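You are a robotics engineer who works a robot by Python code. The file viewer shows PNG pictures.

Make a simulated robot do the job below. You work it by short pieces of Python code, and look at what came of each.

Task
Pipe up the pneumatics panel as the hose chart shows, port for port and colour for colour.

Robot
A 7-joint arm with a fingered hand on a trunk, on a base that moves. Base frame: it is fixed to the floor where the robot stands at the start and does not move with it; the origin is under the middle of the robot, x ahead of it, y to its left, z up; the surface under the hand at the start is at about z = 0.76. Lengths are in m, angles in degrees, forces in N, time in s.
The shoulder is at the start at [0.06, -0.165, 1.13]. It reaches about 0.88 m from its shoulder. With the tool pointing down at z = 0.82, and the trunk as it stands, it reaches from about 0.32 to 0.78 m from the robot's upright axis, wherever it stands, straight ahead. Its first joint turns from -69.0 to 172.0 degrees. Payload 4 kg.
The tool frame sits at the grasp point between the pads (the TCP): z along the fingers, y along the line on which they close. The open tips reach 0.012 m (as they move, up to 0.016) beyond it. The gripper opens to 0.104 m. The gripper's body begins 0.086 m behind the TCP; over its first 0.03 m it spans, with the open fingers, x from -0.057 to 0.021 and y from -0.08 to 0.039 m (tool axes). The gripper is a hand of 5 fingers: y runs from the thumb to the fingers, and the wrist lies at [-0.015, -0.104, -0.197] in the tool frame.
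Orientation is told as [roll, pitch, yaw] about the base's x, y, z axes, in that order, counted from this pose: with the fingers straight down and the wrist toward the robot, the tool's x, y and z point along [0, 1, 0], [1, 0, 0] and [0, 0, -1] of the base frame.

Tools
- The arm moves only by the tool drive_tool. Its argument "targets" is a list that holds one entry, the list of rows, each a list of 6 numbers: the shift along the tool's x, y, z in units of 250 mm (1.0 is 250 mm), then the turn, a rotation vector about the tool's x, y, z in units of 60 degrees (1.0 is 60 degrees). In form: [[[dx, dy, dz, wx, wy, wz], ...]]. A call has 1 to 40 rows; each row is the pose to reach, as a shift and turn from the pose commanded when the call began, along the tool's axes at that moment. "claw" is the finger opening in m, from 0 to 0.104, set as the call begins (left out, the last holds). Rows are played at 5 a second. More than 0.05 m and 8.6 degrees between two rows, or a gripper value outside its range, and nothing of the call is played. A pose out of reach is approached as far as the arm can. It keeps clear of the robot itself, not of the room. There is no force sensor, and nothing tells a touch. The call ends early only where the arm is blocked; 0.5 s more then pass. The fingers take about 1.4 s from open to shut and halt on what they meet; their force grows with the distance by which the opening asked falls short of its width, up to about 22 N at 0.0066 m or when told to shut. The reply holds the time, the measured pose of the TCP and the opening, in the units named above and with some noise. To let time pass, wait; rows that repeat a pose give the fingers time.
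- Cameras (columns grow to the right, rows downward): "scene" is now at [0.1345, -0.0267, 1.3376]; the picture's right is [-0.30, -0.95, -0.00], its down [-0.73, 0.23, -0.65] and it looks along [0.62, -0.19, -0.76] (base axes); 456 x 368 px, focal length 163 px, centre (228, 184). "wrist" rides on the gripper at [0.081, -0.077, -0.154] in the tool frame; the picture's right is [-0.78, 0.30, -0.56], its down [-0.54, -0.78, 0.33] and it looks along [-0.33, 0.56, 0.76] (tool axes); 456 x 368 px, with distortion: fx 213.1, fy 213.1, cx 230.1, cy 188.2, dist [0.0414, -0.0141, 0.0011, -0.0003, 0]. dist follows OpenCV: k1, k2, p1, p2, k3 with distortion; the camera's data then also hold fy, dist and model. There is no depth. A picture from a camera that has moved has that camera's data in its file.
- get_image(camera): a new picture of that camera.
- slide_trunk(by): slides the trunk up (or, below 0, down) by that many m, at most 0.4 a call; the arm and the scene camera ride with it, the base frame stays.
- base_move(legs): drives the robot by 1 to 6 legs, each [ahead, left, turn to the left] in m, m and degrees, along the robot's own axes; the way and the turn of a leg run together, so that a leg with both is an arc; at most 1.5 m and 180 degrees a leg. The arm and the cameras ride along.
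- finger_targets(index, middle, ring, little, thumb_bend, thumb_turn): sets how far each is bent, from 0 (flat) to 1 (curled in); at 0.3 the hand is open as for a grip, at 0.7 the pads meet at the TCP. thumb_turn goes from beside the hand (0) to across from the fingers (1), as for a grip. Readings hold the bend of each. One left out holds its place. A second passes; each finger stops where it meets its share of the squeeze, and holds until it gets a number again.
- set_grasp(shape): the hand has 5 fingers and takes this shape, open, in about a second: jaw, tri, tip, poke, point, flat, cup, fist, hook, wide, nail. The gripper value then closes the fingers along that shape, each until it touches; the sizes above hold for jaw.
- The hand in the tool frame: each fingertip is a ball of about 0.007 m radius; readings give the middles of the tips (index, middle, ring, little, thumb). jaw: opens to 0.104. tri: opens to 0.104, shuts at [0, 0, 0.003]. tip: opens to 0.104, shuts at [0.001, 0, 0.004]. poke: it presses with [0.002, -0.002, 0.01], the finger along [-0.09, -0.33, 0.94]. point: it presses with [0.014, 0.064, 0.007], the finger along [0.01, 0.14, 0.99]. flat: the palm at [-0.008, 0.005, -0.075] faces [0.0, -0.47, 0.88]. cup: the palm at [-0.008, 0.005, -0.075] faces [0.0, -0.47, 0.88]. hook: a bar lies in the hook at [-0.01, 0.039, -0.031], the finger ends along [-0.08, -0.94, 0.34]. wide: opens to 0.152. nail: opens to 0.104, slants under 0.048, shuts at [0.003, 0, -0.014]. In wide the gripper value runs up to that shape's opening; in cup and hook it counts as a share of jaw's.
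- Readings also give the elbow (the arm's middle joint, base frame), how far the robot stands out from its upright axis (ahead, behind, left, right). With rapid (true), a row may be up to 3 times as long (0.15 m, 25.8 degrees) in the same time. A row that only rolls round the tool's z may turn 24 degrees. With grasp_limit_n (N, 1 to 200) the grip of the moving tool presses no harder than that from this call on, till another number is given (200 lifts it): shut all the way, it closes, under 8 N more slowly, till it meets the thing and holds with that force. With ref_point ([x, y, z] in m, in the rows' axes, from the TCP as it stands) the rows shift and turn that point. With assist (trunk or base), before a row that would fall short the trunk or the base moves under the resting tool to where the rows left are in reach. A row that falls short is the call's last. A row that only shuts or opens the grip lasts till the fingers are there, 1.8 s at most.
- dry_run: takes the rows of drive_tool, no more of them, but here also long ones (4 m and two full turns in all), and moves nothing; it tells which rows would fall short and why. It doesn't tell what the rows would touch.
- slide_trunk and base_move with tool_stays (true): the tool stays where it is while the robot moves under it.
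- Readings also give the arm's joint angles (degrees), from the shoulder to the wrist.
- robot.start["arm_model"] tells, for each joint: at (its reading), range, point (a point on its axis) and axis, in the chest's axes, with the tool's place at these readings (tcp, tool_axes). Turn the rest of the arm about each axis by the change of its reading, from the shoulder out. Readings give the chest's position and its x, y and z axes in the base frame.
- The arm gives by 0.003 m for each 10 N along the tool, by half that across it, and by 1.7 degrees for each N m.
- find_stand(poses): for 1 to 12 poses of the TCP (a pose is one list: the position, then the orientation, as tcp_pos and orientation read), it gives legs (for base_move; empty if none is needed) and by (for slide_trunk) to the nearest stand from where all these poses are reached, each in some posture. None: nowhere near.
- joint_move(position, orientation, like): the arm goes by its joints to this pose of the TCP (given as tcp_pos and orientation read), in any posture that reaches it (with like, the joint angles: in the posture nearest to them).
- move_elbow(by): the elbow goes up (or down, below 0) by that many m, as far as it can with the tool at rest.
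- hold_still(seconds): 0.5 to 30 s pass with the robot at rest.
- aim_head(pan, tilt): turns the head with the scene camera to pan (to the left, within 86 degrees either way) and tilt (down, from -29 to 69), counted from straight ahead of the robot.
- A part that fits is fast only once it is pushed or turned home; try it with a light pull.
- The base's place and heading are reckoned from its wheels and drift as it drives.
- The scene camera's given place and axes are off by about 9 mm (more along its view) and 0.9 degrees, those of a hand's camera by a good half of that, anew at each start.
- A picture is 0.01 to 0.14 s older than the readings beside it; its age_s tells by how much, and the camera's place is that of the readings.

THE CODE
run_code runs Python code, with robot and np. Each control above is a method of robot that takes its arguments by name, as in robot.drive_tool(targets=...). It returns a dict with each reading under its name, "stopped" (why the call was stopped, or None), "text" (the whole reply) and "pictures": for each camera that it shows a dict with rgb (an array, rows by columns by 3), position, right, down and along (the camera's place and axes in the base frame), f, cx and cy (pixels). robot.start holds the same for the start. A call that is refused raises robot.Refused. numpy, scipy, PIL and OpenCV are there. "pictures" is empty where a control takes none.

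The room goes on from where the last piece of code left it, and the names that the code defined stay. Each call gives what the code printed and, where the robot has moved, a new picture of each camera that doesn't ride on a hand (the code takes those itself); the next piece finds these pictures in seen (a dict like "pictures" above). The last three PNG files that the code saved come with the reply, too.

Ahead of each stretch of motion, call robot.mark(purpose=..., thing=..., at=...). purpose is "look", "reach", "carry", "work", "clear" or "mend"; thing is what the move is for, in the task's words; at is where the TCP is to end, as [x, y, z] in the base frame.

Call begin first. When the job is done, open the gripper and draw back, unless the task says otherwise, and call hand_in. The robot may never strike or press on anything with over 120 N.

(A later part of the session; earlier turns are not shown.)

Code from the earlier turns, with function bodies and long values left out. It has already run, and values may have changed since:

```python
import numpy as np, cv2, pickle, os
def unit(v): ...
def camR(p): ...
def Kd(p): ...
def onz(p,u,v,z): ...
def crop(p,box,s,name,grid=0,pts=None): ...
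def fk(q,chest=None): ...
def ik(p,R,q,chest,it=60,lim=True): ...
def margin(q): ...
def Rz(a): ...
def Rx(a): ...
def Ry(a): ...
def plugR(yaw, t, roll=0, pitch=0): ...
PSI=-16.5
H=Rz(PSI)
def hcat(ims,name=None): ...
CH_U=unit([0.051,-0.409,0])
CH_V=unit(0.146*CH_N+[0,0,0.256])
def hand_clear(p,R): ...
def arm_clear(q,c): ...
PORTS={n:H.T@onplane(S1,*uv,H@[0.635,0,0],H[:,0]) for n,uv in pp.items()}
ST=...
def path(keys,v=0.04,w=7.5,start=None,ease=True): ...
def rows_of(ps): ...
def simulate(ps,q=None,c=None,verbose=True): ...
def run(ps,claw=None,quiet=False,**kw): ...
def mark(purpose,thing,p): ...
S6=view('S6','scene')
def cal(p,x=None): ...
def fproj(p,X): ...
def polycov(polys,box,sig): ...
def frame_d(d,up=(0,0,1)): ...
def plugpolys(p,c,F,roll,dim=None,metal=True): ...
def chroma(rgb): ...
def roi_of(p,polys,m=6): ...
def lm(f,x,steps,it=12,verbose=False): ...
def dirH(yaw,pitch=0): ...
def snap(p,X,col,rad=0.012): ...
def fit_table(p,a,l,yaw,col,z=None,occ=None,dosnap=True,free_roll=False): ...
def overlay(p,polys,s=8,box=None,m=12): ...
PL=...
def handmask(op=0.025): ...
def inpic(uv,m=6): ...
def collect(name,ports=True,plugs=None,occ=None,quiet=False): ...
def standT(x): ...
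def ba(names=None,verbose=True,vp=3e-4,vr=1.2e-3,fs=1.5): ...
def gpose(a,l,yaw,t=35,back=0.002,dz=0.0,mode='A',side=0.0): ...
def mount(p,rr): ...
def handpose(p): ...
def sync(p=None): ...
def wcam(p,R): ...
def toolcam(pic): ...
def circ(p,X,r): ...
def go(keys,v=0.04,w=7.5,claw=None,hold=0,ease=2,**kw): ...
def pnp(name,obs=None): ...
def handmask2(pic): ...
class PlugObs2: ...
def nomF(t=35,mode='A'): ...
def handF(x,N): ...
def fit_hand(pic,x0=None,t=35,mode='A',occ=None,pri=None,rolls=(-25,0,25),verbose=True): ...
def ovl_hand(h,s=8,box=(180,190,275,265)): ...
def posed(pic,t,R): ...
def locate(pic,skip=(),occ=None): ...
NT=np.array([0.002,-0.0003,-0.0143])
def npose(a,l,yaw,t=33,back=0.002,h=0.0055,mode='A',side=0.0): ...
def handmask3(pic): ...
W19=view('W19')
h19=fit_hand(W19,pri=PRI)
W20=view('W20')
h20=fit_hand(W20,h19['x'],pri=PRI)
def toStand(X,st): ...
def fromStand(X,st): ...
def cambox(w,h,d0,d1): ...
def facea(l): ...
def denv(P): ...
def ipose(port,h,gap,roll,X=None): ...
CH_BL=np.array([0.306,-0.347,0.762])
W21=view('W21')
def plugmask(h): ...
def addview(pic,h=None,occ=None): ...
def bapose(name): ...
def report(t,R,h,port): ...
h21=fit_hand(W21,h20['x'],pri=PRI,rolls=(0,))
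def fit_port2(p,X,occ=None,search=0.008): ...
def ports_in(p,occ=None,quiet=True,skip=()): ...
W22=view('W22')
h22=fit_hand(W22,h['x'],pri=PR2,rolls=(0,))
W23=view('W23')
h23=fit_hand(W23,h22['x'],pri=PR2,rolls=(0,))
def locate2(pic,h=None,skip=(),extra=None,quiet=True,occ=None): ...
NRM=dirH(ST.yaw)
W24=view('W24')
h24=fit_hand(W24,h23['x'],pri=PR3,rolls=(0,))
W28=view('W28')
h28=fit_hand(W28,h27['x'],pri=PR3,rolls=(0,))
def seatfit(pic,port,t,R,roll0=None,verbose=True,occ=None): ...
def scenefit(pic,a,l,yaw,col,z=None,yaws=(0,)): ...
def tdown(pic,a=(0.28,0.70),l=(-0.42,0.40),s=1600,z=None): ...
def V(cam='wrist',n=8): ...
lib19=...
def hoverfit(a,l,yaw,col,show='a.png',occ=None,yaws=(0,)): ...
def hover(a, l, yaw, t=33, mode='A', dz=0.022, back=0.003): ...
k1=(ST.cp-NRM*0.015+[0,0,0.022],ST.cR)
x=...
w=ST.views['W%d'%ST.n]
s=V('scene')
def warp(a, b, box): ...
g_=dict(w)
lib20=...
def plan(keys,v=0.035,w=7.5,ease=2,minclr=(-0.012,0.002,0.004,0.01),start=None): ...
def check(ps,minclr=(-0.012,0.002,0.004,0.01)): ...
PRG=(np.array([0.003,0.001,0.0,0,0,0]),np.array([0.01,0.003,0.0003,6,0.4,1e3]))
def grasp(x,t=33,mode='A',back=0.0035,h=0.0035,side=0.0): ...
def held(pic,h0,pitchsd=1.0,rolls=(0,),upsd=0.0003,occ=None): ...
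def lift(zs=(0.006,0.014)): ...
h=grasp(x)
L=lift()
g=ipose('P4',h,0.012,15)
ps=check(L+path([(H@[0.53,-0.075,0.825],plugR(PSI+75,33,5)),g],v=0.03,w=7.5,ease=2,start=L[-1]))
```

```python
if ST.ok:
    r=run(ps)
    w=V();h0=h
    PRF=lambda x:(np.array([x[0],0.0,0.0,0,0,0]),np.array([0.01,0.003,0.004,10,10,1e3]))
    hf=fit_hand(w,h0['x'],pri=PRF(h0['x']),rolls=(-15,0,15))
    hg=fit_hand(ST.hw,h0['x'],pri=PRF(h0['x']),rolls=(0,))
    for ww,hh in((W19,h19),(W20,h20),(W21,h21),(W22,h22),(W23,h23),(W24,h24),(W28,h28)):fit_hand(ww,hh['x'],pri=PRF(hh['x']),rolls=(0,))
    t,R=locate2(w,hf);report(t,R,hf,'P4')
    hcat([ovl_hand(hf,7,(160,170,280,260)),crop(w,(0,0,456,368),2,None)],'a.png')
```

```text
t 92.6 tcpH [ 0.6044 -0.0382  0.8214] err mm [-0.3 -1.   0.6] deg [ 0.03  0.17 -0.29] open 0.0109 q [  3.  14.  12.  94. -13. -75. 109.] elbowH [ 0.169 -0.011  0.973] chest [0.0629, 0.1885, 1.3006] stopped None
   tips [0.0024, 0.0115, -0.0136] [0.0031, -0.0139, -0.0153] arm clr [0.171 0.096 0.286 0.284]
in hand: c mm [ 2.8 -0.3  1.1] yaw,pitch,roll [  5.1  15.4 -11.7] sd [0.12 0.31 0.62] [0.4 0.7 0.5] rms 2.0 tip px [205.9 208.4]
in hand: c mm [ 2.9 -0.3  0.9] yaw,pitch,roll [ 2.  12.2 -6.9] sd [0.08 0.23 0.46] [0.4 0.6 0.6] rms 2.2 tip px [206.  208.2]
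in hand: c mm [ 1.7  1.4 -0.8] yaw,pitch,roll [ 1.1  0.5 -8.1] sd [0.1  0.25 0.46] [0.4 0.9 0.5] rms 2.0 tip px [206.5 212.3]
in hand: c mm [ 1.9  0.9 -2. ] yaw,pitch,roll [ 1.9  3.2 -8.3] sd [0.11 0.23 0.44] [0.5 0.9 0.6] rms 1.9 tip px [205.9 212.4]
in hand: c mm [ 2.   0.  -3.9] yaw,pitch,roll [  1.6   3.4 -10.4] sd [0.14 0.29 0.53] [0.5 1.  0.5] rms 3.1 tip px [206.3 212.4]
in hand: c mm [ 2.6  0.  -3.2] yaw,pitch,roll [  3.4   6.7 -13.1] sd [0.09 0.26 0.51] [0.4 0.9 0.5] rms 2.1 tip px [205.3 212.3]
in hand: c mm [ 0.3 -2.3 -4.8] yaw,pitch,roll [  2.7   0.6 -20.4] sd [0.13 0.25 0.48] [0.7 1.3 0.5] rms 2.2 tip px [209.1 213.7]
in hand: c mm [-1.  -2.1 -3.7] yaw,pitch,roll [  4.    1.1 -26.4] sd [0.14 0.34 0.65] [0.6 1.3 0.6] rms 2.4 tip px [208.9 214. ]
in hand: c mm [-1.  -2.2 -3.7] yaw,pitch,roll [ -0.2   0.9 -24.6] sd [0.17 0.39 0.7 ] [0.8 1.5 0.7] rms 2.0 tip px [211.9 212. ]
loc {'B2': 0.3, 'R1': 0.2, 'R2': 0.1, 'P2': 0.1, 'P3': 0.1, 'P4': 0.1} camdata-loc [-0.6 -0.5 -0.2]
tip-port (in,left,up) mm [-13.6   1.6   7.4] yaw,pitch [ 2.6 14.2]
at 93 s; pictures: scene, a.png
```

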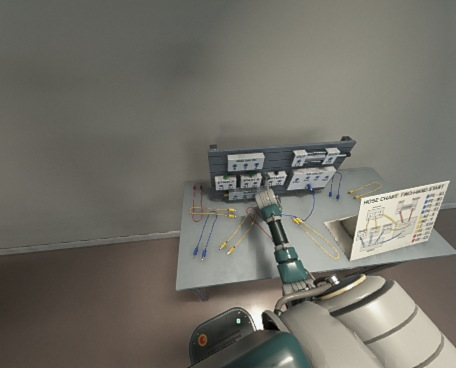

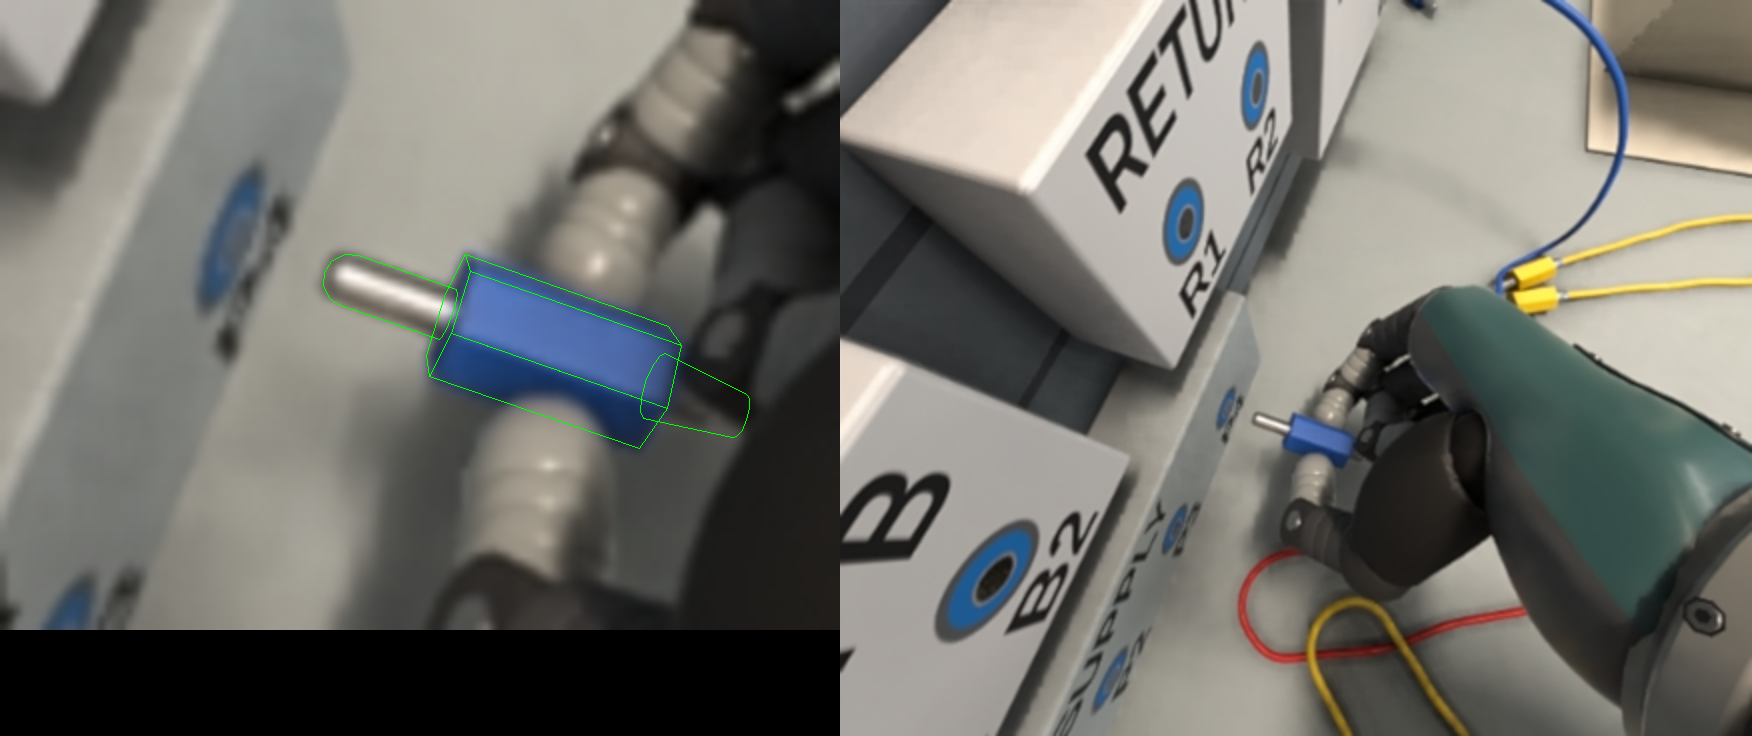

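```python
lib21=r'''
class PlugObs3:
    """luma (inpainted background, faces, shaded stem) + chroma silhouette"""
    def __init__(s,p,c,F,roll=0,occ=None,dil=3,stem=True,wl=0.7):
        s.p=p;s.stem=stem;s.wl=wl
        pl=plugpolys(p,c,F,roll);s.box=roi_of(p,pl,9);x0,y0,x1,y1=s.box
        cov=polycov(pl,s.box,0);z=np.zeros((y1-y0,x1-x0),np.float32)
        body=sum(v for k,v in cov.items() if k<=8)+z;st=cov.get(9,z);fe=cov.get(10,z)
        D=lambda m,d:cv2.dilate(m.astype(np.uint8),cv2.getStructuringElement(cv2.MORPH_ELLIPSE,(2*d+1,2*d+1)))>0
        oc=np.zeros_like(z,bool) if occ is None else occ[y0:y1,x0:x1]
        s.mc=D(body>0.1,dil)&~oc
        obj=(body>0.1)|((st>0.1)&stem)
        s.ml=D(obj,max(dil-1,2))&~oc&~D(fe>0.2,2)
        if not stem:s.ml&=~D(st>0.2,2)
        im=p['rgb'][y0:y1,x0:x1];hole=D((body+st+fe)>0.1,max(dil-1,2))|oc
        bg=cv2.inpaint(np.ascontiguousarray(im),hole.astype(np.uint8),3,cv2.INPAINT_NS).astype(float)
        lum=[0.3,0.59,0.11];s.L=(im.astype(float)@lum)[s.ml];s.BL=(bg@lum)[s.ml];s.C=chroma(im)[s.mc]
        yy,xx=np.mgrid[y0:y1,x0:x1];a,b=fproj(p,[c-F[:,0]*0.013,c+F[:,0]*0.013]);e=(b-a)/np.sum((b-a)**2)
        s.u=((xx-a[0])*e[0]+(yy-a[1])*e[1]-0.5)*2;s.v=(-(xx-a[0])*e[1]+(yy-a[1])*e[0])*2
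        k=4;s.k=k;Y,X=np.mgrid[0:(y1-y0)*k,0:(x1-x0)*k];K,d=Kd(p)
        n=cv2.undistortPoints(np.stack([(X+.5)/k-.5+x0,(Y+.5)/k-.5+y0],-1).reshape(-1,1,2).astype(float),K,d)[:,0]
        rays=np.c_[n,np.ones(len(n))]@camR(p).T;s.rays=rays/np.linalg.norm(rays,axis=1)[:,None];s.sh=Y.shape
        s.sel=np.nonzero(cv2.resize(D(st>0.05,7).astype(np.uint8),(s.sh[1],s.sh[0]),interpolation=cv2.INTER_NEAREST).ravel())[0]
        s.wt=None
    def stembasis(s,c,F,dim):
        o=s.p['position'];d=F[:,0];r=s.rays[s.sel];rs=dim['rs'];A=c+d*(dim['L']/2-0.003);Ln=dim['stem']-rs+0.003
        w=o-A;b=r@d;t=np.clip((w@d-b*(r@w))/(1-b*b),0,Ln)
        q=A+t[:,None]*d-o;off=(r*np.sum(q*r,1)[:,None]-q)/rs
        ev=unit(np.cross(d,A-o));nv=off@ev;rho=np.linalg.norm(off,axis=1);nu=np.sqrt(np.maximum(rho**2-nv**2,0))
        al=np.clip((1-rho)/0.07+0.5,0,1);nz=np.sqrt(np.clip(1-rho**2,0,1))
        out=[]
        for f in(al,al*nz**2,al*nz**6,al*nz**16,al*nv,al*nv*nz**4,al*nv*nz**12,al*nv**2*nz**8,al*nz**6*(t/Ln-0.5),al*nu*nz**4):
            m=np.zeros(s.sh[0]*s.sh[1],np.float32);m[s.sel]=f
            out.append(cv2.resize(m.reshape(s.sh),(s.sh[1]//s.k,s.sh[0]//s.k),interpolation=cv2.INTER_AREA))
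        return out
    def res(s,c,F,roll,dim=None,img=False):
        dim=dim or ST.dim;pl=plugpolys(s.p,c,F,roll,dim,metal=False);cov=polycov(pl,s.box,0)
        sb=[]
        if s.stem:
            sb=s.stembasis(c,F,dim);side=sum(v for k,v in cov.items() if k!=7)
            if 7 in cov:
                vis=polycov([q for q in plugpolys(s.p,c,F,roll,dim) if q[0]!=10],s.box,0)
                f=np.where(side+cov[7]>0.01,np.clip(vis[9]/np.maximum(sb[0],1e-3),0,1),1);sb=[b*f for b in sb];cov={k:vis[k] for k in cov}
            else:sb=[b*(1-side) for b in sb]
        G=lambda v,sg,m:cv2.GaussianBlur(v.astype(np.float32),(0,0),sg)[m]
        sg=ST.sigc[s.p['cam']];B=[G(v,sg,s.mc) for v in cov.values()];tot=sum(B);u=s.u[s.mc];v_=s.v[s.mc]
        A=np.stack([np.ones_like(tot),tot,(1-tot)*u,(1-tot)*v_]+B+[b*u for b in B]+[b*u*u for b in B],1)
        reg=np.diag([1e-3,1e-3,1,1]+[0.1]*len(B)+[0.5]*(2*len(B)))
        rc=(s.C-A@np.linalg.solve(A.T@A+reg,A.T@s.C)).ravel()
        sg=ST.sig[s.p['cam']];B=[G(v,sg,s.ml) for v in cov.values()];Sb=[G(b,sg,s.ml) for b in sb];u=s.u[s.ml]
        a0=sum(cov.values())+(sb[0] if sb else 0);al=G(a0,sg,s.ml);halo=G(a0,1.8,s.ml)
        A=np.stack([(1-al)*halo*s.BL/100]+B+[b*u for b in B]+[b*u*u for b in B]+[b*u**3 for b in B]+Sb,1);Y=s.L-(1-al)*s.BL
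        reg=np.diag([2.]+[0.003]*len(B)+[0.3]*(3*len(B))+([1e-3,0.01,0.01,0.01,0.1,0.02,0.02,0.02,0.1,0.1] if sb else []))
        wt=1-0.5*np.clip(1-al,0,1)
        x=np.linalg.solve((A*wt[:,None]**2).T@A+reg,(A*wt[:,None]**2).T@Y);rl=(Y-A@x)*wt
        if img:
            m=np.zeros(s.ml.shape);m[s.ml]=rl;return m
        r=np.r_[rc,rl*s.wl];return np.sign(r)*5*np.sqrt(2*(np.sqrt(1+(r/5)**2)-1))
def fit3(p,c,F,roll,occ=None,pri=None,stem=True,dils=(4,3)):
    """free 6-dof refinement; pri(c,F) gives prior residuals"""
    x=np.zeros(6);x[5]=roll
    geo=lambda x:(c+F@x[:3],F@Rz(x[3])@Ry(-x[4]))
    for dil in dils:
        o=PlugObs3(p,*geo(x),x[5],occ,dil,stem)
        x,r,sd=lm(lambda x:np.r_[o.res(*geo(x),x[5])/6,pri(*geo(x)) if pri else []],x,[2e-4,2e-4,4e-4,0.7,1.2,2],it=15)
    return geo(x)+(x[5],6*np.sqrt(np.mean(r**2)),sd,o)
'''
open('/workdir/lib21.py','w').write(lib21);exec(lib21)
wP4=w
tests=[('W7',(0.5239,-0.0838,113.2),handmask()),('W10',(0.524,-0.084,113.2),handmask()),('W14',(0.5586,-0.0672,115),handmask()),('W17',PL['b2b'],None),('W17',PL['b2a'],None),('W18',(0.5567,-0.0675,118),None),('W5',PL['y2b'],handmask()),('W5',PL['y2a'],handmask()),('W20',PL['b2b'],None),('W42',(0.5007,-0.1221,119),None),('W42',PL['r2b'],None),('W42',PL['r2a'],None)]
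ims=[];dd=[]
for vn,q_,oc in tests:
    pic=ST.views[vn];p=cal(pic);oc=handmask3(pic) if oc is None else oc
    col='y' if vn=='W5' else('r' if q_ in(PL['r2a'],PL['r2b']) else 'b')
    x,uv,rms=fit_table(p,*q_,col,occ=oc);c=H@[x[0],x[1],ST.zp];F=frame_d(dirH(x[2]))
    o=PlugObs3(p,c,F,0,oc,3)
    y,r_,sd=lm(lambda y:o.res(H@[y[0],y[1],ST.zp],frame_d(dirH(y[2])),y[3],dict(L=y[4],R=y[5],stem=y[6],rs=y[7])),np.r_[x,0.026,0.0075,0.015,0.003],[2e-4,2e-4,0.7,2,2e-4,1e-4,2e-4,1e-4])
    print(vn,col,(y[4:]*1000).round(2),'roll',y[3].round(1),np.sqrt(np.mean(r_**2)).round(1));dd.append(y[4:])
print(np.median(dd,0))
```

```text
W7 b [25.89  7.51 15.48  2.48] roll 1.0 2.0
W10 b [25.86  7.52 15.12  2.36] roll 1.2 2.0
W14 b [25.89  7.36 15.14  2.52] roll -2.5 2.0
W17 b [25.43  7.84 13.11  3.8 ] roll -46.9 2.6
W17 b [25.67  7.41 15.17  2.61] roll -2.7 2.1
W18 b [25.63  7.48 15.25  2.28] roll -2.5 2.7
W5 y [26.42  7.49 15.04  2.81] roll 2.4 2.1
W5 y [26.    7.41 15.58  2.71] roll -1.1 1.7
W20 b [29.65  6.82 11.57  2.87] roll -6.4 1.7
W42 b [25.86  7.47 15.36  2.68] roll -1.7 2.5
W42 r [26.08  7.5  15.13  2.79] roll -1.6 2.8
W42 r [26.02  7.79 15.15  2.68] roll -2.0 2.5
[0.0259 0.0075 0.0151 0.0027]
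at 93 s; pictures: none, as the robot has not moved
```

```python
ST.dim=dict(L=0.0259,R=0.0075,stem=0.0151,rs=0.0027)
for vn,q_,oc in [tests[i] for i in(0,1,2,4,5,9,10)]:
    pic=ST.views[vn];p=cal(pic);oc=handmask3(pic) if oc is None else oc
    col='r' if q_ in(PL['r2a'],PL['r2b']) else 'b'
    x,uv,rms=fit_table(p,*q_,col,occ=oc);c=H@[x[0],x[1],ST.zp];F=frame_d(dirH(x[2]))
    c2,F2,ro,e,sd,o=fit3(p,c,F,0,oc)
    print(vn,'dz',round((c2[2]-ST.zp)*1000,1),'pitch',round(np.degrees(np.arcsin(F2[2,0])),1),'tip dz',round((c2[2]+0.028*F2[2,0]-ST.zp)*1000,1),round(e,1),(sd[2]*1000).round(2),sd[4].round(2))
lib22=r'''
def hand3(pic,h0,stem=True,occ=None,upsd=0.002,yawsd=4,up0=0.0,verbose=True,pitch=None):
    tc=toolcam(pic);ft=np.array(pic['r']['fingertips']);mid=(ft[0]+ft[4])/2;N=h0['N']
    oc=handmask3(pic) if occ is None else handmask3(pic)|occ
    def xs(c,F):
        d=N.T@F[:,0];return np.r_[N.T@(c-mid),np.degrees([np.arctan2(d[1],d[0]),np.arcsin(d[2])])]
    def pri(c,F):
        x=xs(c,F);return np.array([(x[1]-0.0003)/0.0015,(x[2]-up0)/upsd,(x[3]-1)/yawsd,(x[4]-pitch[0])/pitch[1] if pitch else 0])
    c,F,ro,e,sd,o=fit3(tc,h0['c'],h0['F'],h0['x'][5],oc,pri,stem)
    x=np.r_[xs(c,F),0];F0=handF(x,N);x[5]=ro+np.degrees(np.arctan2(F[:,1]@F0[:,2],F[:,1]@F0[:,1]));x[5]=(x[5]+30)%60-30
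    tip=c+F0[:,0]*(ST.dim['L']/2+ST.dim['stem'])
    if verbose:print('in hand: c mm',(x[:3]*1000).round(1),'yaw,pitch,roll',x[3:].round(1),'sd up,pitch',(sd[2]*1000).round(1),sd[4].round(1),'rms',round(e,1),'tip',(N.T@(tip-NT)*1000).round(1),'px',fproj(tc,tip)[0].round(1))
    return dict(x=x,c=c,F=F0,tip=tip,tc=tc,N=N,e=e)
'''
open('/workdir/lib22.py','w').write(lib22);exec(lib22)
for ww,hh in((W19,h19),(W20,h20),(W21,h21),(W22,h22)):hand3(ww,hh,upsd=0.01)
for ww,hh in((W23,h23),(W24,h24),(W28,h28)):hand3(ww,hh,upsd=0.01,stem=False)
hg3=hand3(ST.hw,hg,upsd=0.01);hf3=hand3(wP4,hf,upsd=0.01)
hcat([ovl_hand(hg3,9,(195,190,270,245)),ovl_hand(hf3,9,(195,190,270,245))],'a.png')
```

```text
W7 dz 0.1 pitch -0.1 tip dz 0.0 2.1 0.41 0.65
W10 dz 0.8 pitch -0.8 tip dz 0.4 2.1 0.47 0.58
W14 dz -0.6 pitch 0.8 tip dz -0.2 2.1 0.82 0.63
W17 dz -1.4 pitch 0.7 tip dz -1.0 2.1 0.42 0.63
W18 dz -1.1 pitch 0.9 tip dz -0.6 2.8 0.41 0.57
W42 dz 0.1 pitch 2.5 tip dz 1.3 2.6 0.3 0.62
W42 dz 0.7 pitch -1.6 tip dz -0.1 2.8 0.2 0.37
in hand: c mm [ 1.9  1.7 -0.4] yaw,pitch,roll [ 2.2  2.9 -7.3] sd up,pitch 0.4 0.6 rms 2.4 tip [30.7  2.8  2.1] px [205.8 212.2]
in hand: c mm [ 2.   1.5 -0.8] yaw,pitch,roll [ 2.4  5.5 -8.5] sd up,pitch 0.4 0.6 rms 2.1 tip [31.   3.   2.7] px [205.4 211.9]
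in hand: c mm [ 2.4  0.3 -3.5] yaw,pitch,roll [  3.    7.1 -10.2] sd up,pitch 0.5 0.4 rms 2.5 tip [31.3  2.1  0.7] px [205.6 212. ]
in hand: c mm [ 2.5  0.4 -2.5] yaw,pitch,roll [  4.6   9.7 -13.1] sd up,pitch 0.5 0.7 rms 2.1 tip [31.   3.8  3.6] px [205.  212.1]
in hand: c mm [ 0.2 -1.3 -3. ] yaw,pitch,roll [  2.4   0.4 -19.9] sd up,pitch 0.6 1.3 rms 2.0 tip [28.8  1.4 -1.9] px [208.8 213.7]
in hand: c mm [-1.1 -1.6 -2.7] yaw,pitch,roll [  3.9   1.1 -26.5] sd up,pitch 0.9 1.2 rms 2.2 tip [28.5  2.2 -0.9] px [208.8 214. ]
in hand: c mm [-1.2 -0.7 -1. ] yaw,pitch,roll [ -0.2   1.4 -24.5] sd up,pitch 1.6 1.3 rms 2.0 tip [27.   0.1  0.1] px [211.3 211.8]
in hand: c mm [2.9 0.  1.5] yaw,pitch,roll [ 1.8 11.9 -5.8] sd up,pitch 0.5 0.5 rms 2.4 tip [30.6  2.4  7.9] px [205.8 208.2]
in hand: c mm [2.6 0.5 2.5] yaw,pitch,roll [  4.9  15.6 -11.1] sd up,pitch 0.4 0.4 rms 2.0 tip [30.1  3.7 10.5] px [205.7 208.2]
at 93 s; pictures: a.png
```

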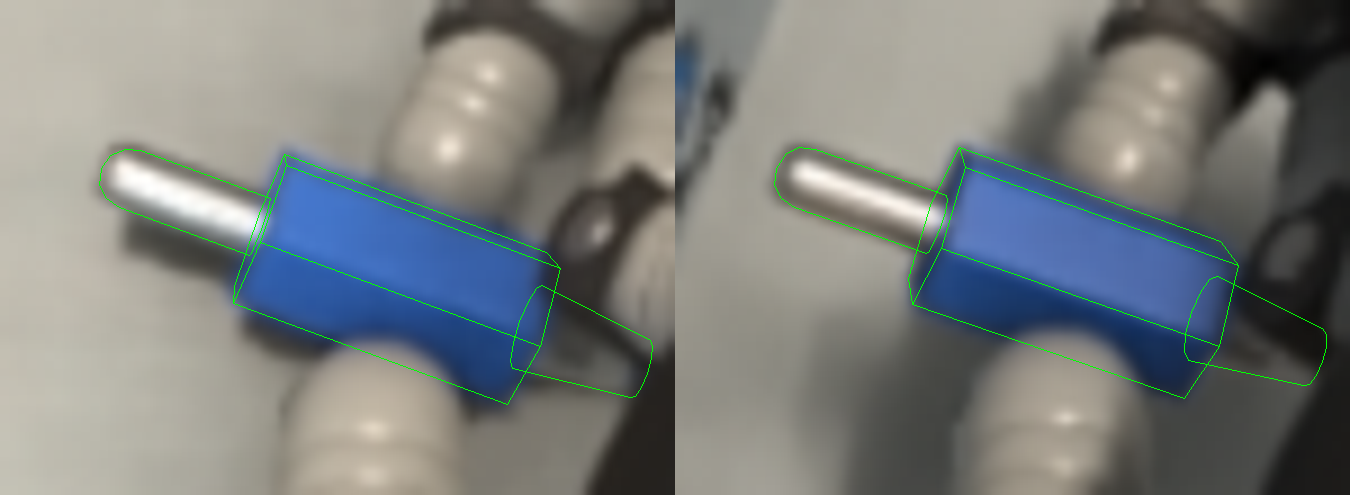

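```python
lib23=r'''
def blendF(h,k):
    x=h['x'].copy();x[3:5]*=(1-k);return handF(x,h['N'])
def pivot(h):return h['c']-h['F'][:,0]*h['x'][0]
def inspose(port,h,depth,roll,s=0.,k=0.5,off=(0,0)):
    """hand pose with the plug's nose 'depth' inside the port; s: how far the plug has levelled in the pinch, k: how far the hand keeps its own lean"""
    Fw=Rz(PSI+ST.yaw)@Rx(roll);R=Fw@blendF(h,k).T
    Pv=pivot(h);tip=Pv+blendF(h,s)[:,0]*np.linalg.norm(h['tip']-Pv)
    return H@PORTS[port]+Fw[:,0]*depth+dirH(90)*off[0]+np.array([0,0,off[1]])-R@tip,R
'''
open('/workdir/lib23.py','w').write(lib23);exec(lib23)
h=hand3(wP4,hf3,upsd=0.0007,up0=0.001)
t,R=wP4['pose'];ST.cp,ST.cR=t,R
g=inspose('P4',h,-0.004,15,0,0.55)
ps=plan([g],v=0.005,w=3)
if ST.ok:
    r=run(ps);w=V();h2=hand3(w,h,upsd=0.001,up0=0.001);t,R=locate2(w,h2);report(t,R,h2,'P4')
    ovl_hand(h2,10,(170,170,280,260)).save('a.png')
```

```text
in hand: c mm [2.7 0.2 1.9] yaw,pitch,roll [  4.9  15.7 -11.2] sd up,pitch 0.3 0.5 rms 2.0 tip [30.1  3.4 10. ] px [205.8 208.2]
rows 6 hand [0.057 0.01  0.28  0.196] [5 5 0 5] arm [0.165 0.067 0.288 0.256] [4 4 0 4] margin 34.0 q [  8.  14.  11.  88. -14. -81. 108.] elbow [ 0.2  -0.    0.98]
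t 96.5 tcpH [ 0.6121 -0.0386  0.8148] err mm [ 1.  -1.2  0.4] deg [-0.11  0.24  0.09] open 0.0103 q [  8.  14.  11.  88. -14. -81. 108.] elbowH [ 0.197 -0.003  0.978] chest [0.0631, 0.1883, 1.3006] stopped None
   tips [0.003, 0.011, -0.013] [0.0031, -0.0139, -0.0153] arm clr [0.165 0.067 0.293 0.255]
in hand: c mm [2.4 0.1 2.6] yaw,pitch,roll [  8.6  17.4 -21. ] sd up,pitch 0.4 0.5 rms 2.7 tip [29.8  5.2 11.4] px [205.3 209.4]
loc {'R2': 0.0, 'P3': 0.1, 'P4': 0.3} camdata-loc [-1.  -0.2  0.1]
tip-port (in,left,up) mm [-4.2  0.3  1.1] yaw,pitch [ 3.2 11.4]
at 97 s; pictures: scene, a.png
```

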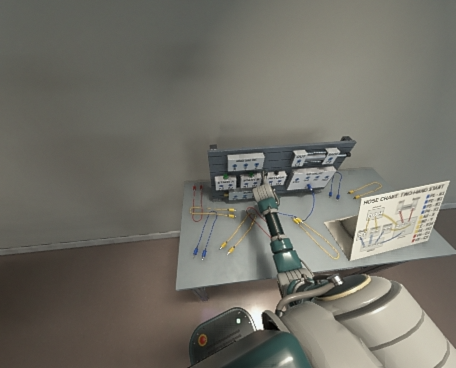

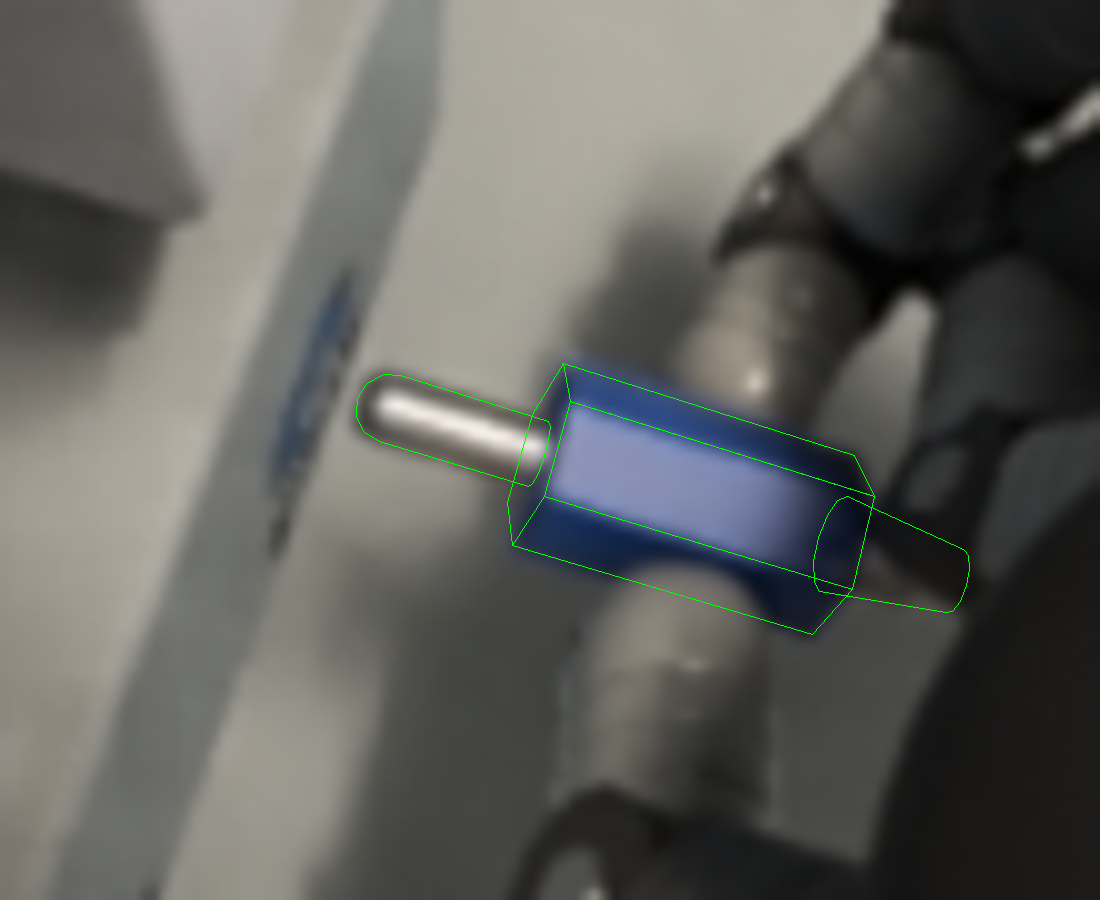

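```python
mark('work','push the blue plug into P4',H@(PORTS['P4']-[0.012,0,0]))
ST.cp,ST.cR=t,R;h=h2
ks=[inspose('P4',h,d,15,s,k) for d,s,k in((-0.002,0,0.6),(0.001,0,0.6),(0.0035,0.05,0.65),(0.005,0.45,0.8),(0.0065,0.85,0.95),(0.008,1,1))]
ps=check(ks+[ks[-1]])
if ST.ok:
    r=run(ps);w=V();t,R=locate2(w,None,skip=('P4',));xs_,im=seatfit(w,'P4',t,R)
    hcat([im,crop(w,(170,170,280,260),7,None)],'a.png')
```

```text
rows 7 hand [0.056 0.006 0.288 0.189] [2 1 0 1] arm [0.164 0.06  0.293 0.249] [1 1 5 1] margin 34.0 q [  6.  13.  11.  89. -16. -73. 111.] elbow [ 0.18 -0.    0.97]
t 98.6 tcpH [ 0.6253 -0.0388  0.8221] err mm [ 0.8 -2.1  2.9] deg [-0.19 -0.29  0.39] open 0.0089 q [  6.  13.  12.  90. -16. -73. 111.] elbowH [ 0.182 -0.     0.972] chest [0.0626, 0.1882, 1.3006] stopped None
   tips [0.003, 0.011, -0.013] [0.0019, -0.0142, -0.0156] arm clr [0.167 0.081 0.291 0.269]
loc {'R1': 0.1, 'R2': 0.1, 'P2': 0.1, 'P3': 0.1, 'y3a': 3.0} camdata-loc [-0.6  0.4 -0.3]
P4 depth mm 3.1 side 0.0 yaw,pitch,roll [-0.3  1.7 49.1] rms 2.5
at 99 s; pictures: scene, a.png
```

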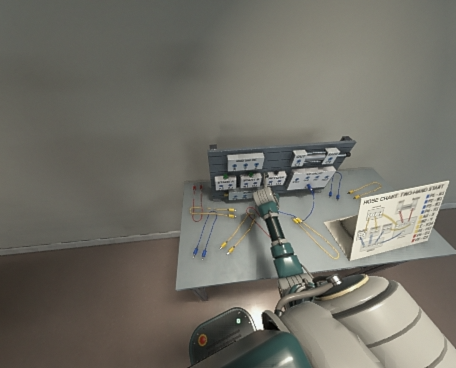

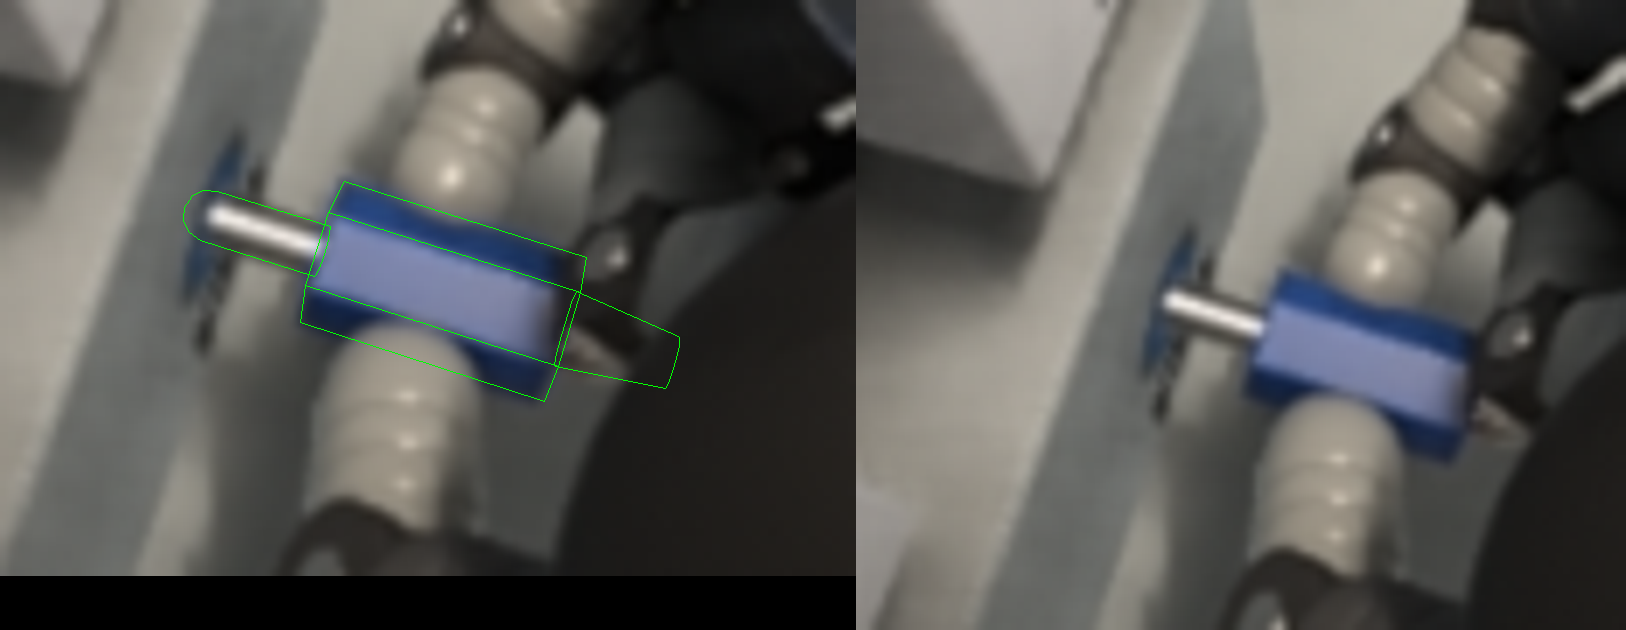

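```python
p0=ST.cp.copy()
r=run([(p0+NRM*s,ST.cR) for s in(0,0.0005,0.003,0.007,0.010,0.012,0.012)],claw=0.0,grasp_limit_n=22)
w=V();t,R=locate2(w,None,skip=('P4',));xs_,im=seatfit(w,'P4',t,R,xs_[4])
def tipsrel(pic,t,R,port,depth):
    ft=np.array(pic['r']['fingertips']);m=t+R@(ft[0]+ft[4])/2;e=Rz(PSI+ST.yaw).T@(m-H@PORTS[port]);e[0]-=depth-0.028
    print('tips rel plug centre (ahead,left,up) mm',(e*1000).round(1));return e
e=tipsrel(w,t,R,'P4',xs_[0])
im.save('a.png')
```

```text
t 100.3 tcpH [ 0.6303 -0.0381  0.8194] err mm [-6.2 -1.5  0.2] deg [-0.1  -0.1   0.14] open 0.0072 q [  7.  14.  11.  88. -15. -73. 112.] elbowH [ 0.192 -0.004  0.975] chest [0.0593, 0.1895, 1.2993] stopped None
   tips [0.0031, 0.0094, -0.0136] [0.0001, -0.0122, -0.0151] arm clr [0.166 0.075 0.292 0.263]
loc {'R1': 0.1, 'R2': 0.1, 'P3': 0.1, 'y3a': 6.2} camdata-loc [ 0.4 -0.1 -0.1]
P4 depth mm 5.6 side -0.2 yaw,pitch,roll [ 1.8  4.  42.6] rms 2.1
tips rel plug centre (ahead,left,up) mm [ 3.   0.5 -2.1]
at 101 s; pictures: scene, a.png
```

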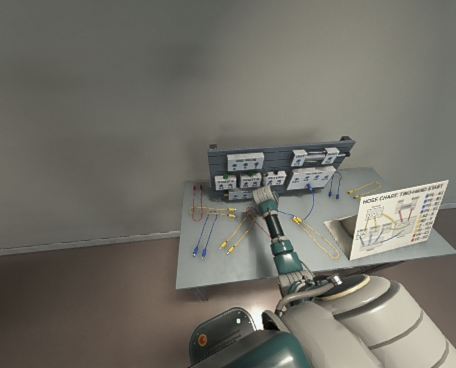

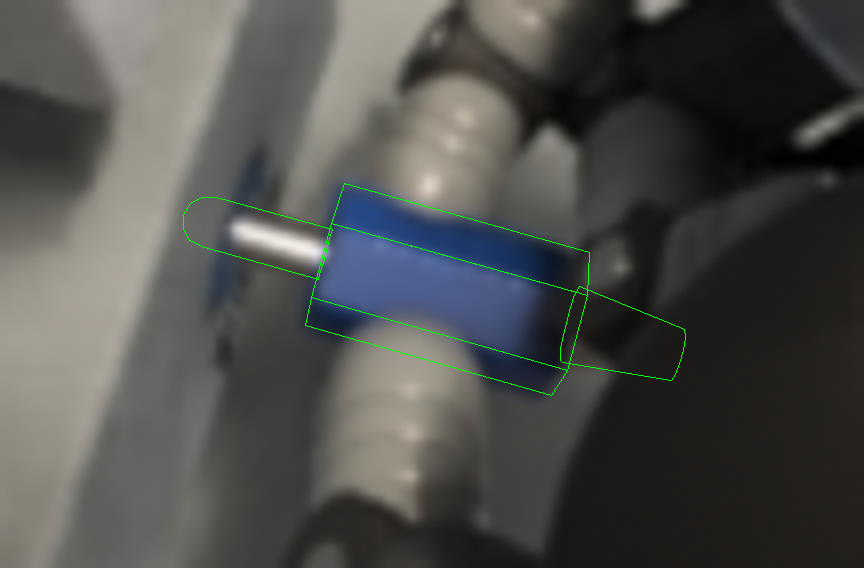

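```python
p0=ST.cp.copy();up=np.array([0,0,1.])
r=run([(p0+NRM*s+up*z,ST.cR) for s,z in((-0.002,0.0015),(-0.002,0.003),(0,0.0032),(0.002,0.0032),(0.002,0.0032))])
w=V();t,R=locate2(w,None,skip=('P4',));xs_,im=seatfit(w,'P4',t,R,xs_[4]);e=tipsrel(w,t,R,'P4',xs_[0])
im.save('a.png')
```

```text
t 101.7 tcpH [ 0.6318 -0.0384  0.8206] err mm [-6.6 -1.9 -1.8] deg [-0.2   0.19  0.11] open 0.0073 q [  8.  14.  11.  88. -15. -73. 111.] elbowH [ 0.193 -0.004  0.975] chest [0.0595, 0.1893, 1.2992] stopped None
   tips [0.0025, 0.01, -0.0132] [0.0001, -0.0122, -0.0151] arm clr [0.166 0.073 0.293 0.261]
loc {'R2': 0.0, 'P3': 0.0, 'y3a': 5.7} camdata-loc [ 0.5 -0.7  0.4]
P4 depth mm 6.5 side -0.4 yaw,pitch,roll [ 1.7  1.8 42.6] rms 2.1
tips rel plug centre (ahead,left,up) mm [ 3.6  0.1 -1.9]
at 102 s; pictures: scene, a.png
```

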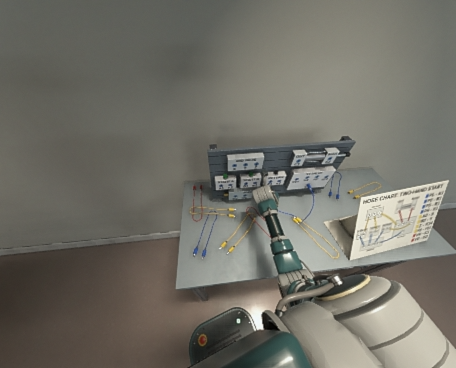

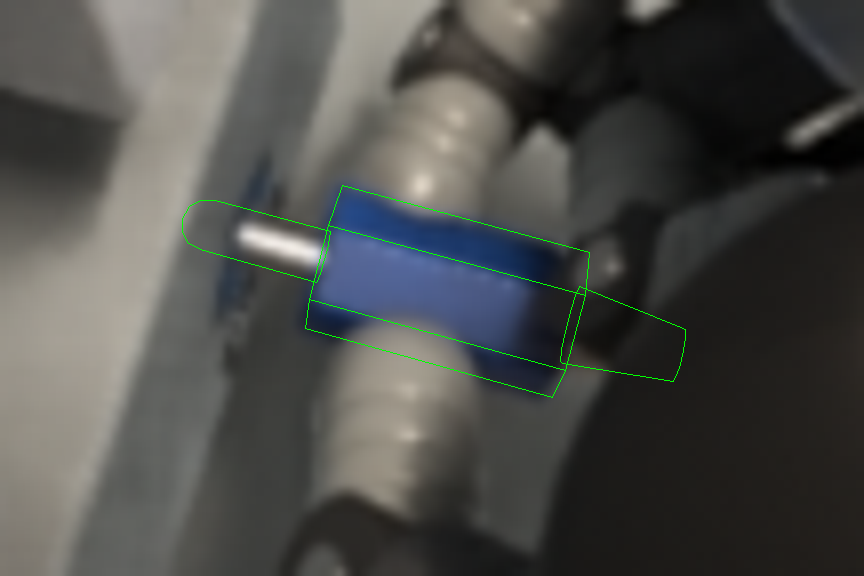

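```python
mark('work','press the blue plug home in P4',ST.cp)
p0=ST.cp.copy()
r=run([(p0-NRM*s,ST.cR) for s in(0.005,0.007)],quiet=True)
r=run([(p0-NRM*s,ST.cR) for s in(0.008,0.018,0.028,0.032)],claw=0.018,quiet=True)
r=run([(ST.cp,ST.cR)]*2,claw=0.0,grasp_limit_n=22)
w=V();t,R=locate2(w,None,skip=('P4',));xs_,im=seatfit(w,'P4',t,R,xs_[4]);e=tipsrel(w,t,R,'P4',xs_[0])
im.save('a.png')
```

```text
t 106.0 tcpH [ 0.6075 -0.038   0.8232] err mm [ 1.1 -0.9  0.8] deg [-0.2  -0.2   0.41] open 0.009 q [  3.  13.  12.  94. -15. -74. 111.] elbowH [ 0.167 -0.006  0.968] chest [0.0628, 0.1898, 1.2988] stopped None
   tips [0.0031, 0.0117, -0.0137] [0.0035, -0.0102, -0.0145] arm clr [0.169 0.098 0.291 0.286]
loc {'B2': 0.6, 'R1': 0.1, 'R2': 0.0, 'P2': 0.1, 'P3': 0.2, 'y3a': 2.1} camdata-loc [-1.5  0.3 -1.1]
P4 depth mm 7.6 side -0.0 yaw,pitch,roll [-1.   0.7 45.6] rms 2.4
tips rel plug centre (ahead,left,up) mm [-19.6  -1.1   2.2]
at 106 s; pictures: scene, a.png
```

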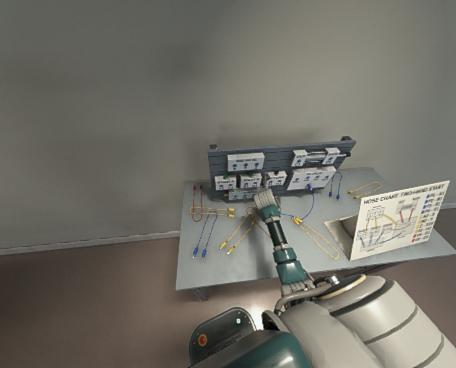

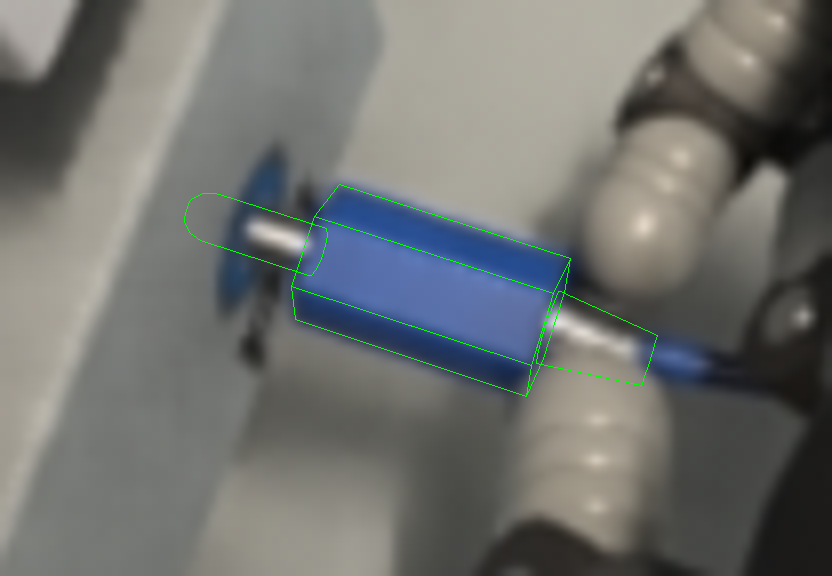

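```python
p0=ST.cp+dirH(90)*0.0008
r=run([(p0+NRM*s,ST.cR) for s in(0.003,0.007,0.011,0.014,0.015,0.015)])
w=V();t,R=locate2(w,None,skip=('P4',));xs_,im=seatfit(w,'P4',t,R,xs_[4]);e=tipsrel(w,t,R,'P4',xs_[0])
im.save('a.png')
```

```text
t 107.5 tcpH [ 0.6134 -0.0376  0.8236] err mm [-8.1 -1.6  1.2] deg [-0.2  -0.    0.06] open 0.0101 q [  5.  13.  12.  92. -16. -74. 111.] elbowH [ 0.175 -0.001  0.973] chest [0.0563, 0.191, 1.2996] stopped None
   tips [0.0037, 0.0135, -0.0146] [-0.0003, -0.0111, -0.0155] arm clr [0.17  0.094 0.291 0.282]
loc {'R1': 0.2, 'R2': 0.1, 'P2': 0.1, 'P3': 0.1} camdata-loc [-0.9 -0.5 -0.1]
P4 depth mm 7.8 side 0.0 yaw,pitch,roll [-0.   2.8 44.3] rms 2.6
tips rel plug centre (ahead,left,up) mm [-17.6  -2.1   1.9]
at 107 s; pictures: scene, a.png
```

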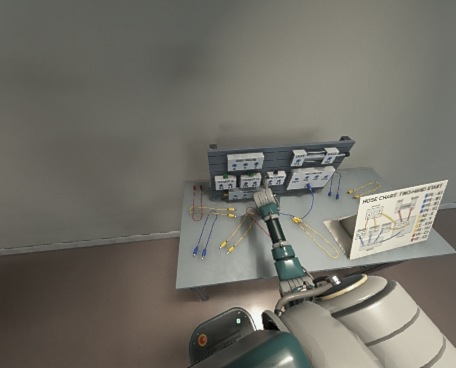

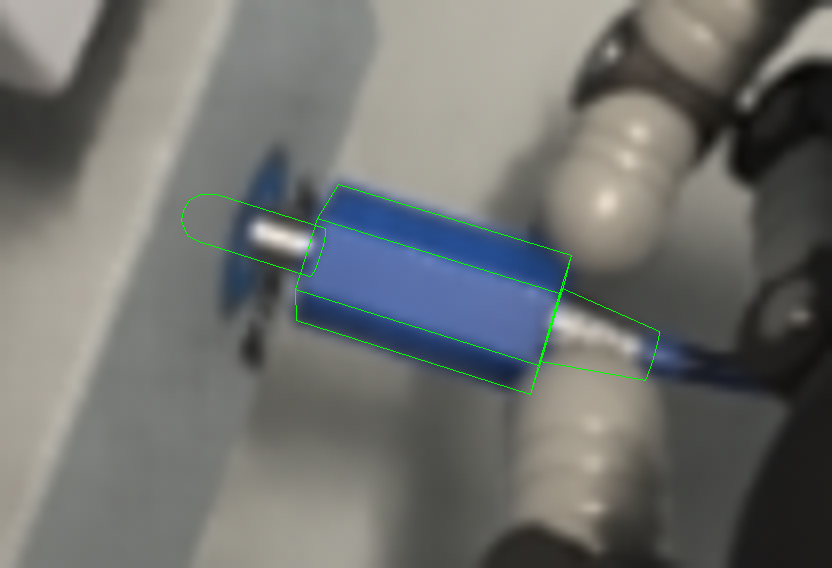

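```python
mark('mend','blue plug in P4: set the tips squarely behind it',ST.cp-NRM*0.018)
p0=ST.cp+[0,0,-0.0012]+dirH(90)*0.0005
r=run([(p0-NRM*s,ST.cR) for s in(0.006,0.013,0.019,0.02)],claw=0.014,quiet=True)
r=run([(ST.cp,ST.cR)]*2,claw=0.0,grasp_limit_n=5)
w=V();t,R=locate2(w,None,skip=('P4',));xs_,im=seatfit(w,'P4',t,R,xs_[4]);e=tipsrel(w,t,R,'P4',xs_[0])
im.save('a.png')
```

```text
t 110.3 tcpH [ 0.6031 -0.0352  0.8229] err mm [1.7 0.6 1.7] deg [-0.1  -0.2   0.51] open 0.0008 q [  2.  13.  11.  95. -16. -74. 112.] elbowH [ 0.161 -0.004  0.97 ] chest [0.0623, 0.189, 1.2985] stopped None
   tips [0.0023, 0.01, -0.0132] [0.0021, -0.006, -0.0153] arm clr [0.17  0.104 0.291 0.292]
loc {'B2': 0.5, 'R1': 0.1, 'R2': 0.1, 'P2': 0.1, 'P3': 0.2, 'y3a': 3.5} camdata-loc [-0.3 -0.8 -1.3]
P4 depth mm 8.4 side -0.1 yaw,pitch,roll [-0.4  3.4 42.5] rms 2.5
tips rel plug centre (ahead,left,up) mm [-26.7  -0.2  -0.5]
at 110 s; pictures: scene, a.png
```

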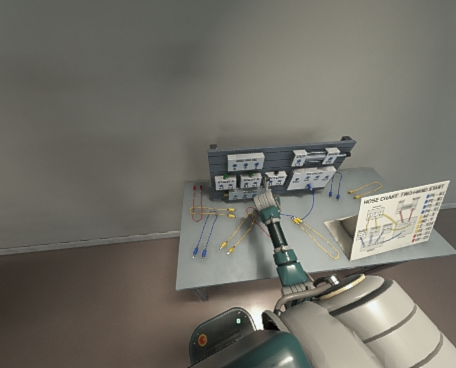

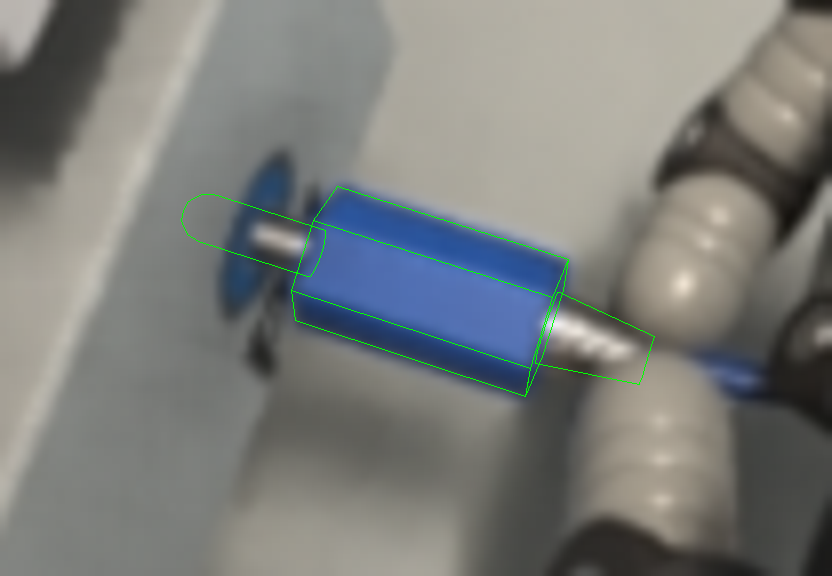

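```python
mark('work','press the blue plug home in P4',ST.cp+NRM*0.014)
p0=ST.cp+[0,0,0.0005]
r=run([(p0+NRM*s,ST.cR) for s in(0.004,0.008,0.012,0.016,0.019,0.021,0.021)])
w=V();t,R=locate2(w,None,skip=('P4',));xs_,im=seatfit(w,'P4',t,R,xs_[4]);e=tipsrel(w,t,R,'P4',xs_[0])
im.save('a.png')
```

```text
t 112.0 tcpH [ 0.6099 -0.0371  0.8208] err mm [-12.6  -1.6  -0.9] deg [-0.2   0.29 -0.16] open 0.0043 q [  5.  13.  11.  91. -16. -74. 111.] elbowH [ 0.173 -0.003  0.974] chest [0.056, 0.1903, 1.2998] stopped None
   tips [0.0039, 0.0084, -0.0154] [0.001, -0.0067, -0.0159] arm clr [0.17  0.093 0.291 0.281]
loc {'B2': 1.1, 'R1': 0.0, 'R2': 0.0, 'P2': 0.0, 'P3': 0.2, 'y3a': 3.1} camdata-loc [-0.9 -0.1 -0.6]
P4 depth mm 9.3 side -0.1 yaw,pitch,roll [ 0.4  1.9 44. ] rms 2.8
tips rel plug centre (ahead,left,up) mm [-20.9  -1.5  -0.6]
at 112 s; pictures: scene, a.png
```

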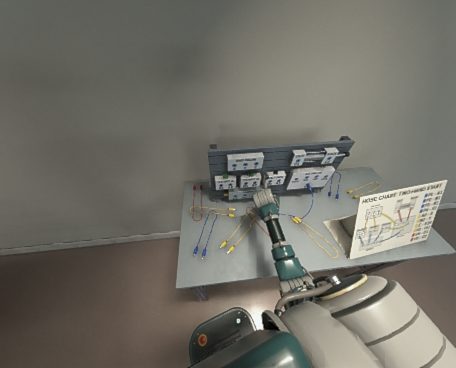

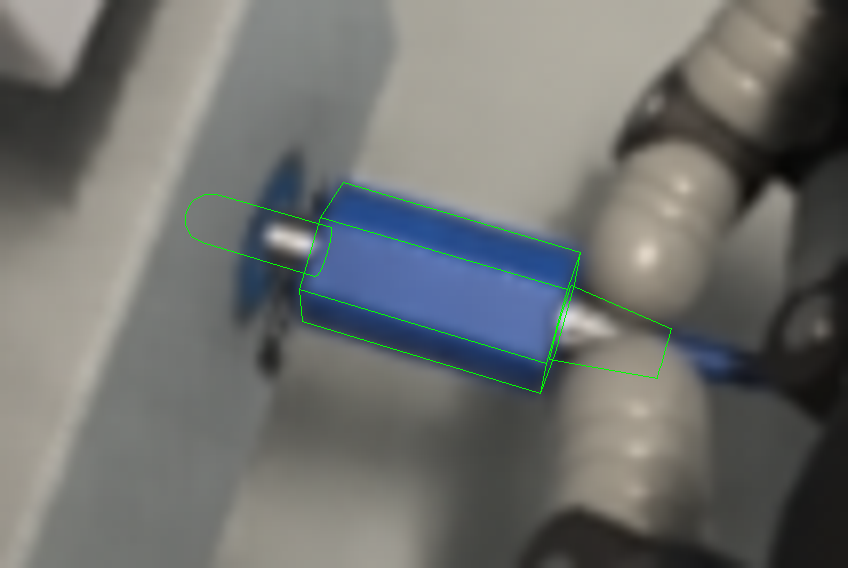

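```python
p0=ST.cp.copy();lf=dirH(90+ST.yaw)
r=run([(p0+lf*a*0.001+up*b*0.001,ST.cR) for a,b in((1.5,2),(3.5,2.5),(4,0),(2,-2),(0,-1),(0,2),(1.5,3.5),(2,1),(2,1))])
w=V();t,R=locate2(w,None,skip=('P4',));xs_,im=seatfit(w,'P4',t,R,xs_[4]);e=tipsrel(w,t,R,'P4',xs_[0])
im.save('a.png')
```

```text
t 113.9 tcpH [ 0.6137 -0.0362  0.8235] err mm [-8.8 -2.7  0.8] deg [-0.4   0.09  0.09] open 0.0036 q [  5.  13.  11.  92. -16. -74. 111.] elbowH [ 0.177 -0.001  0.972] chest [0.058, 0.1893, 1.2987] stopped None
   tips [0.0047, 0.0098, -0.0144] [0.001, -0.0067, -0.0159] arm clr [0.168 0.09  0.292 0.278]
loc {'R1': 0.1, 'R2': 0.1, 'P2': 0.1, 'P3': 0.2, 'y3a': 3.1} camdata-loc [-1.1 -0.5  0. ]
P4 depth mm 15.1 side -0.2 yaw,pitch,roll [-0.1  1.3 42. ] rms 2.3
tips rel plug centre (ahead,left,up) mm [-21.4  -1.2   1.9]
at 114 s; pictures: scene, a.png
```

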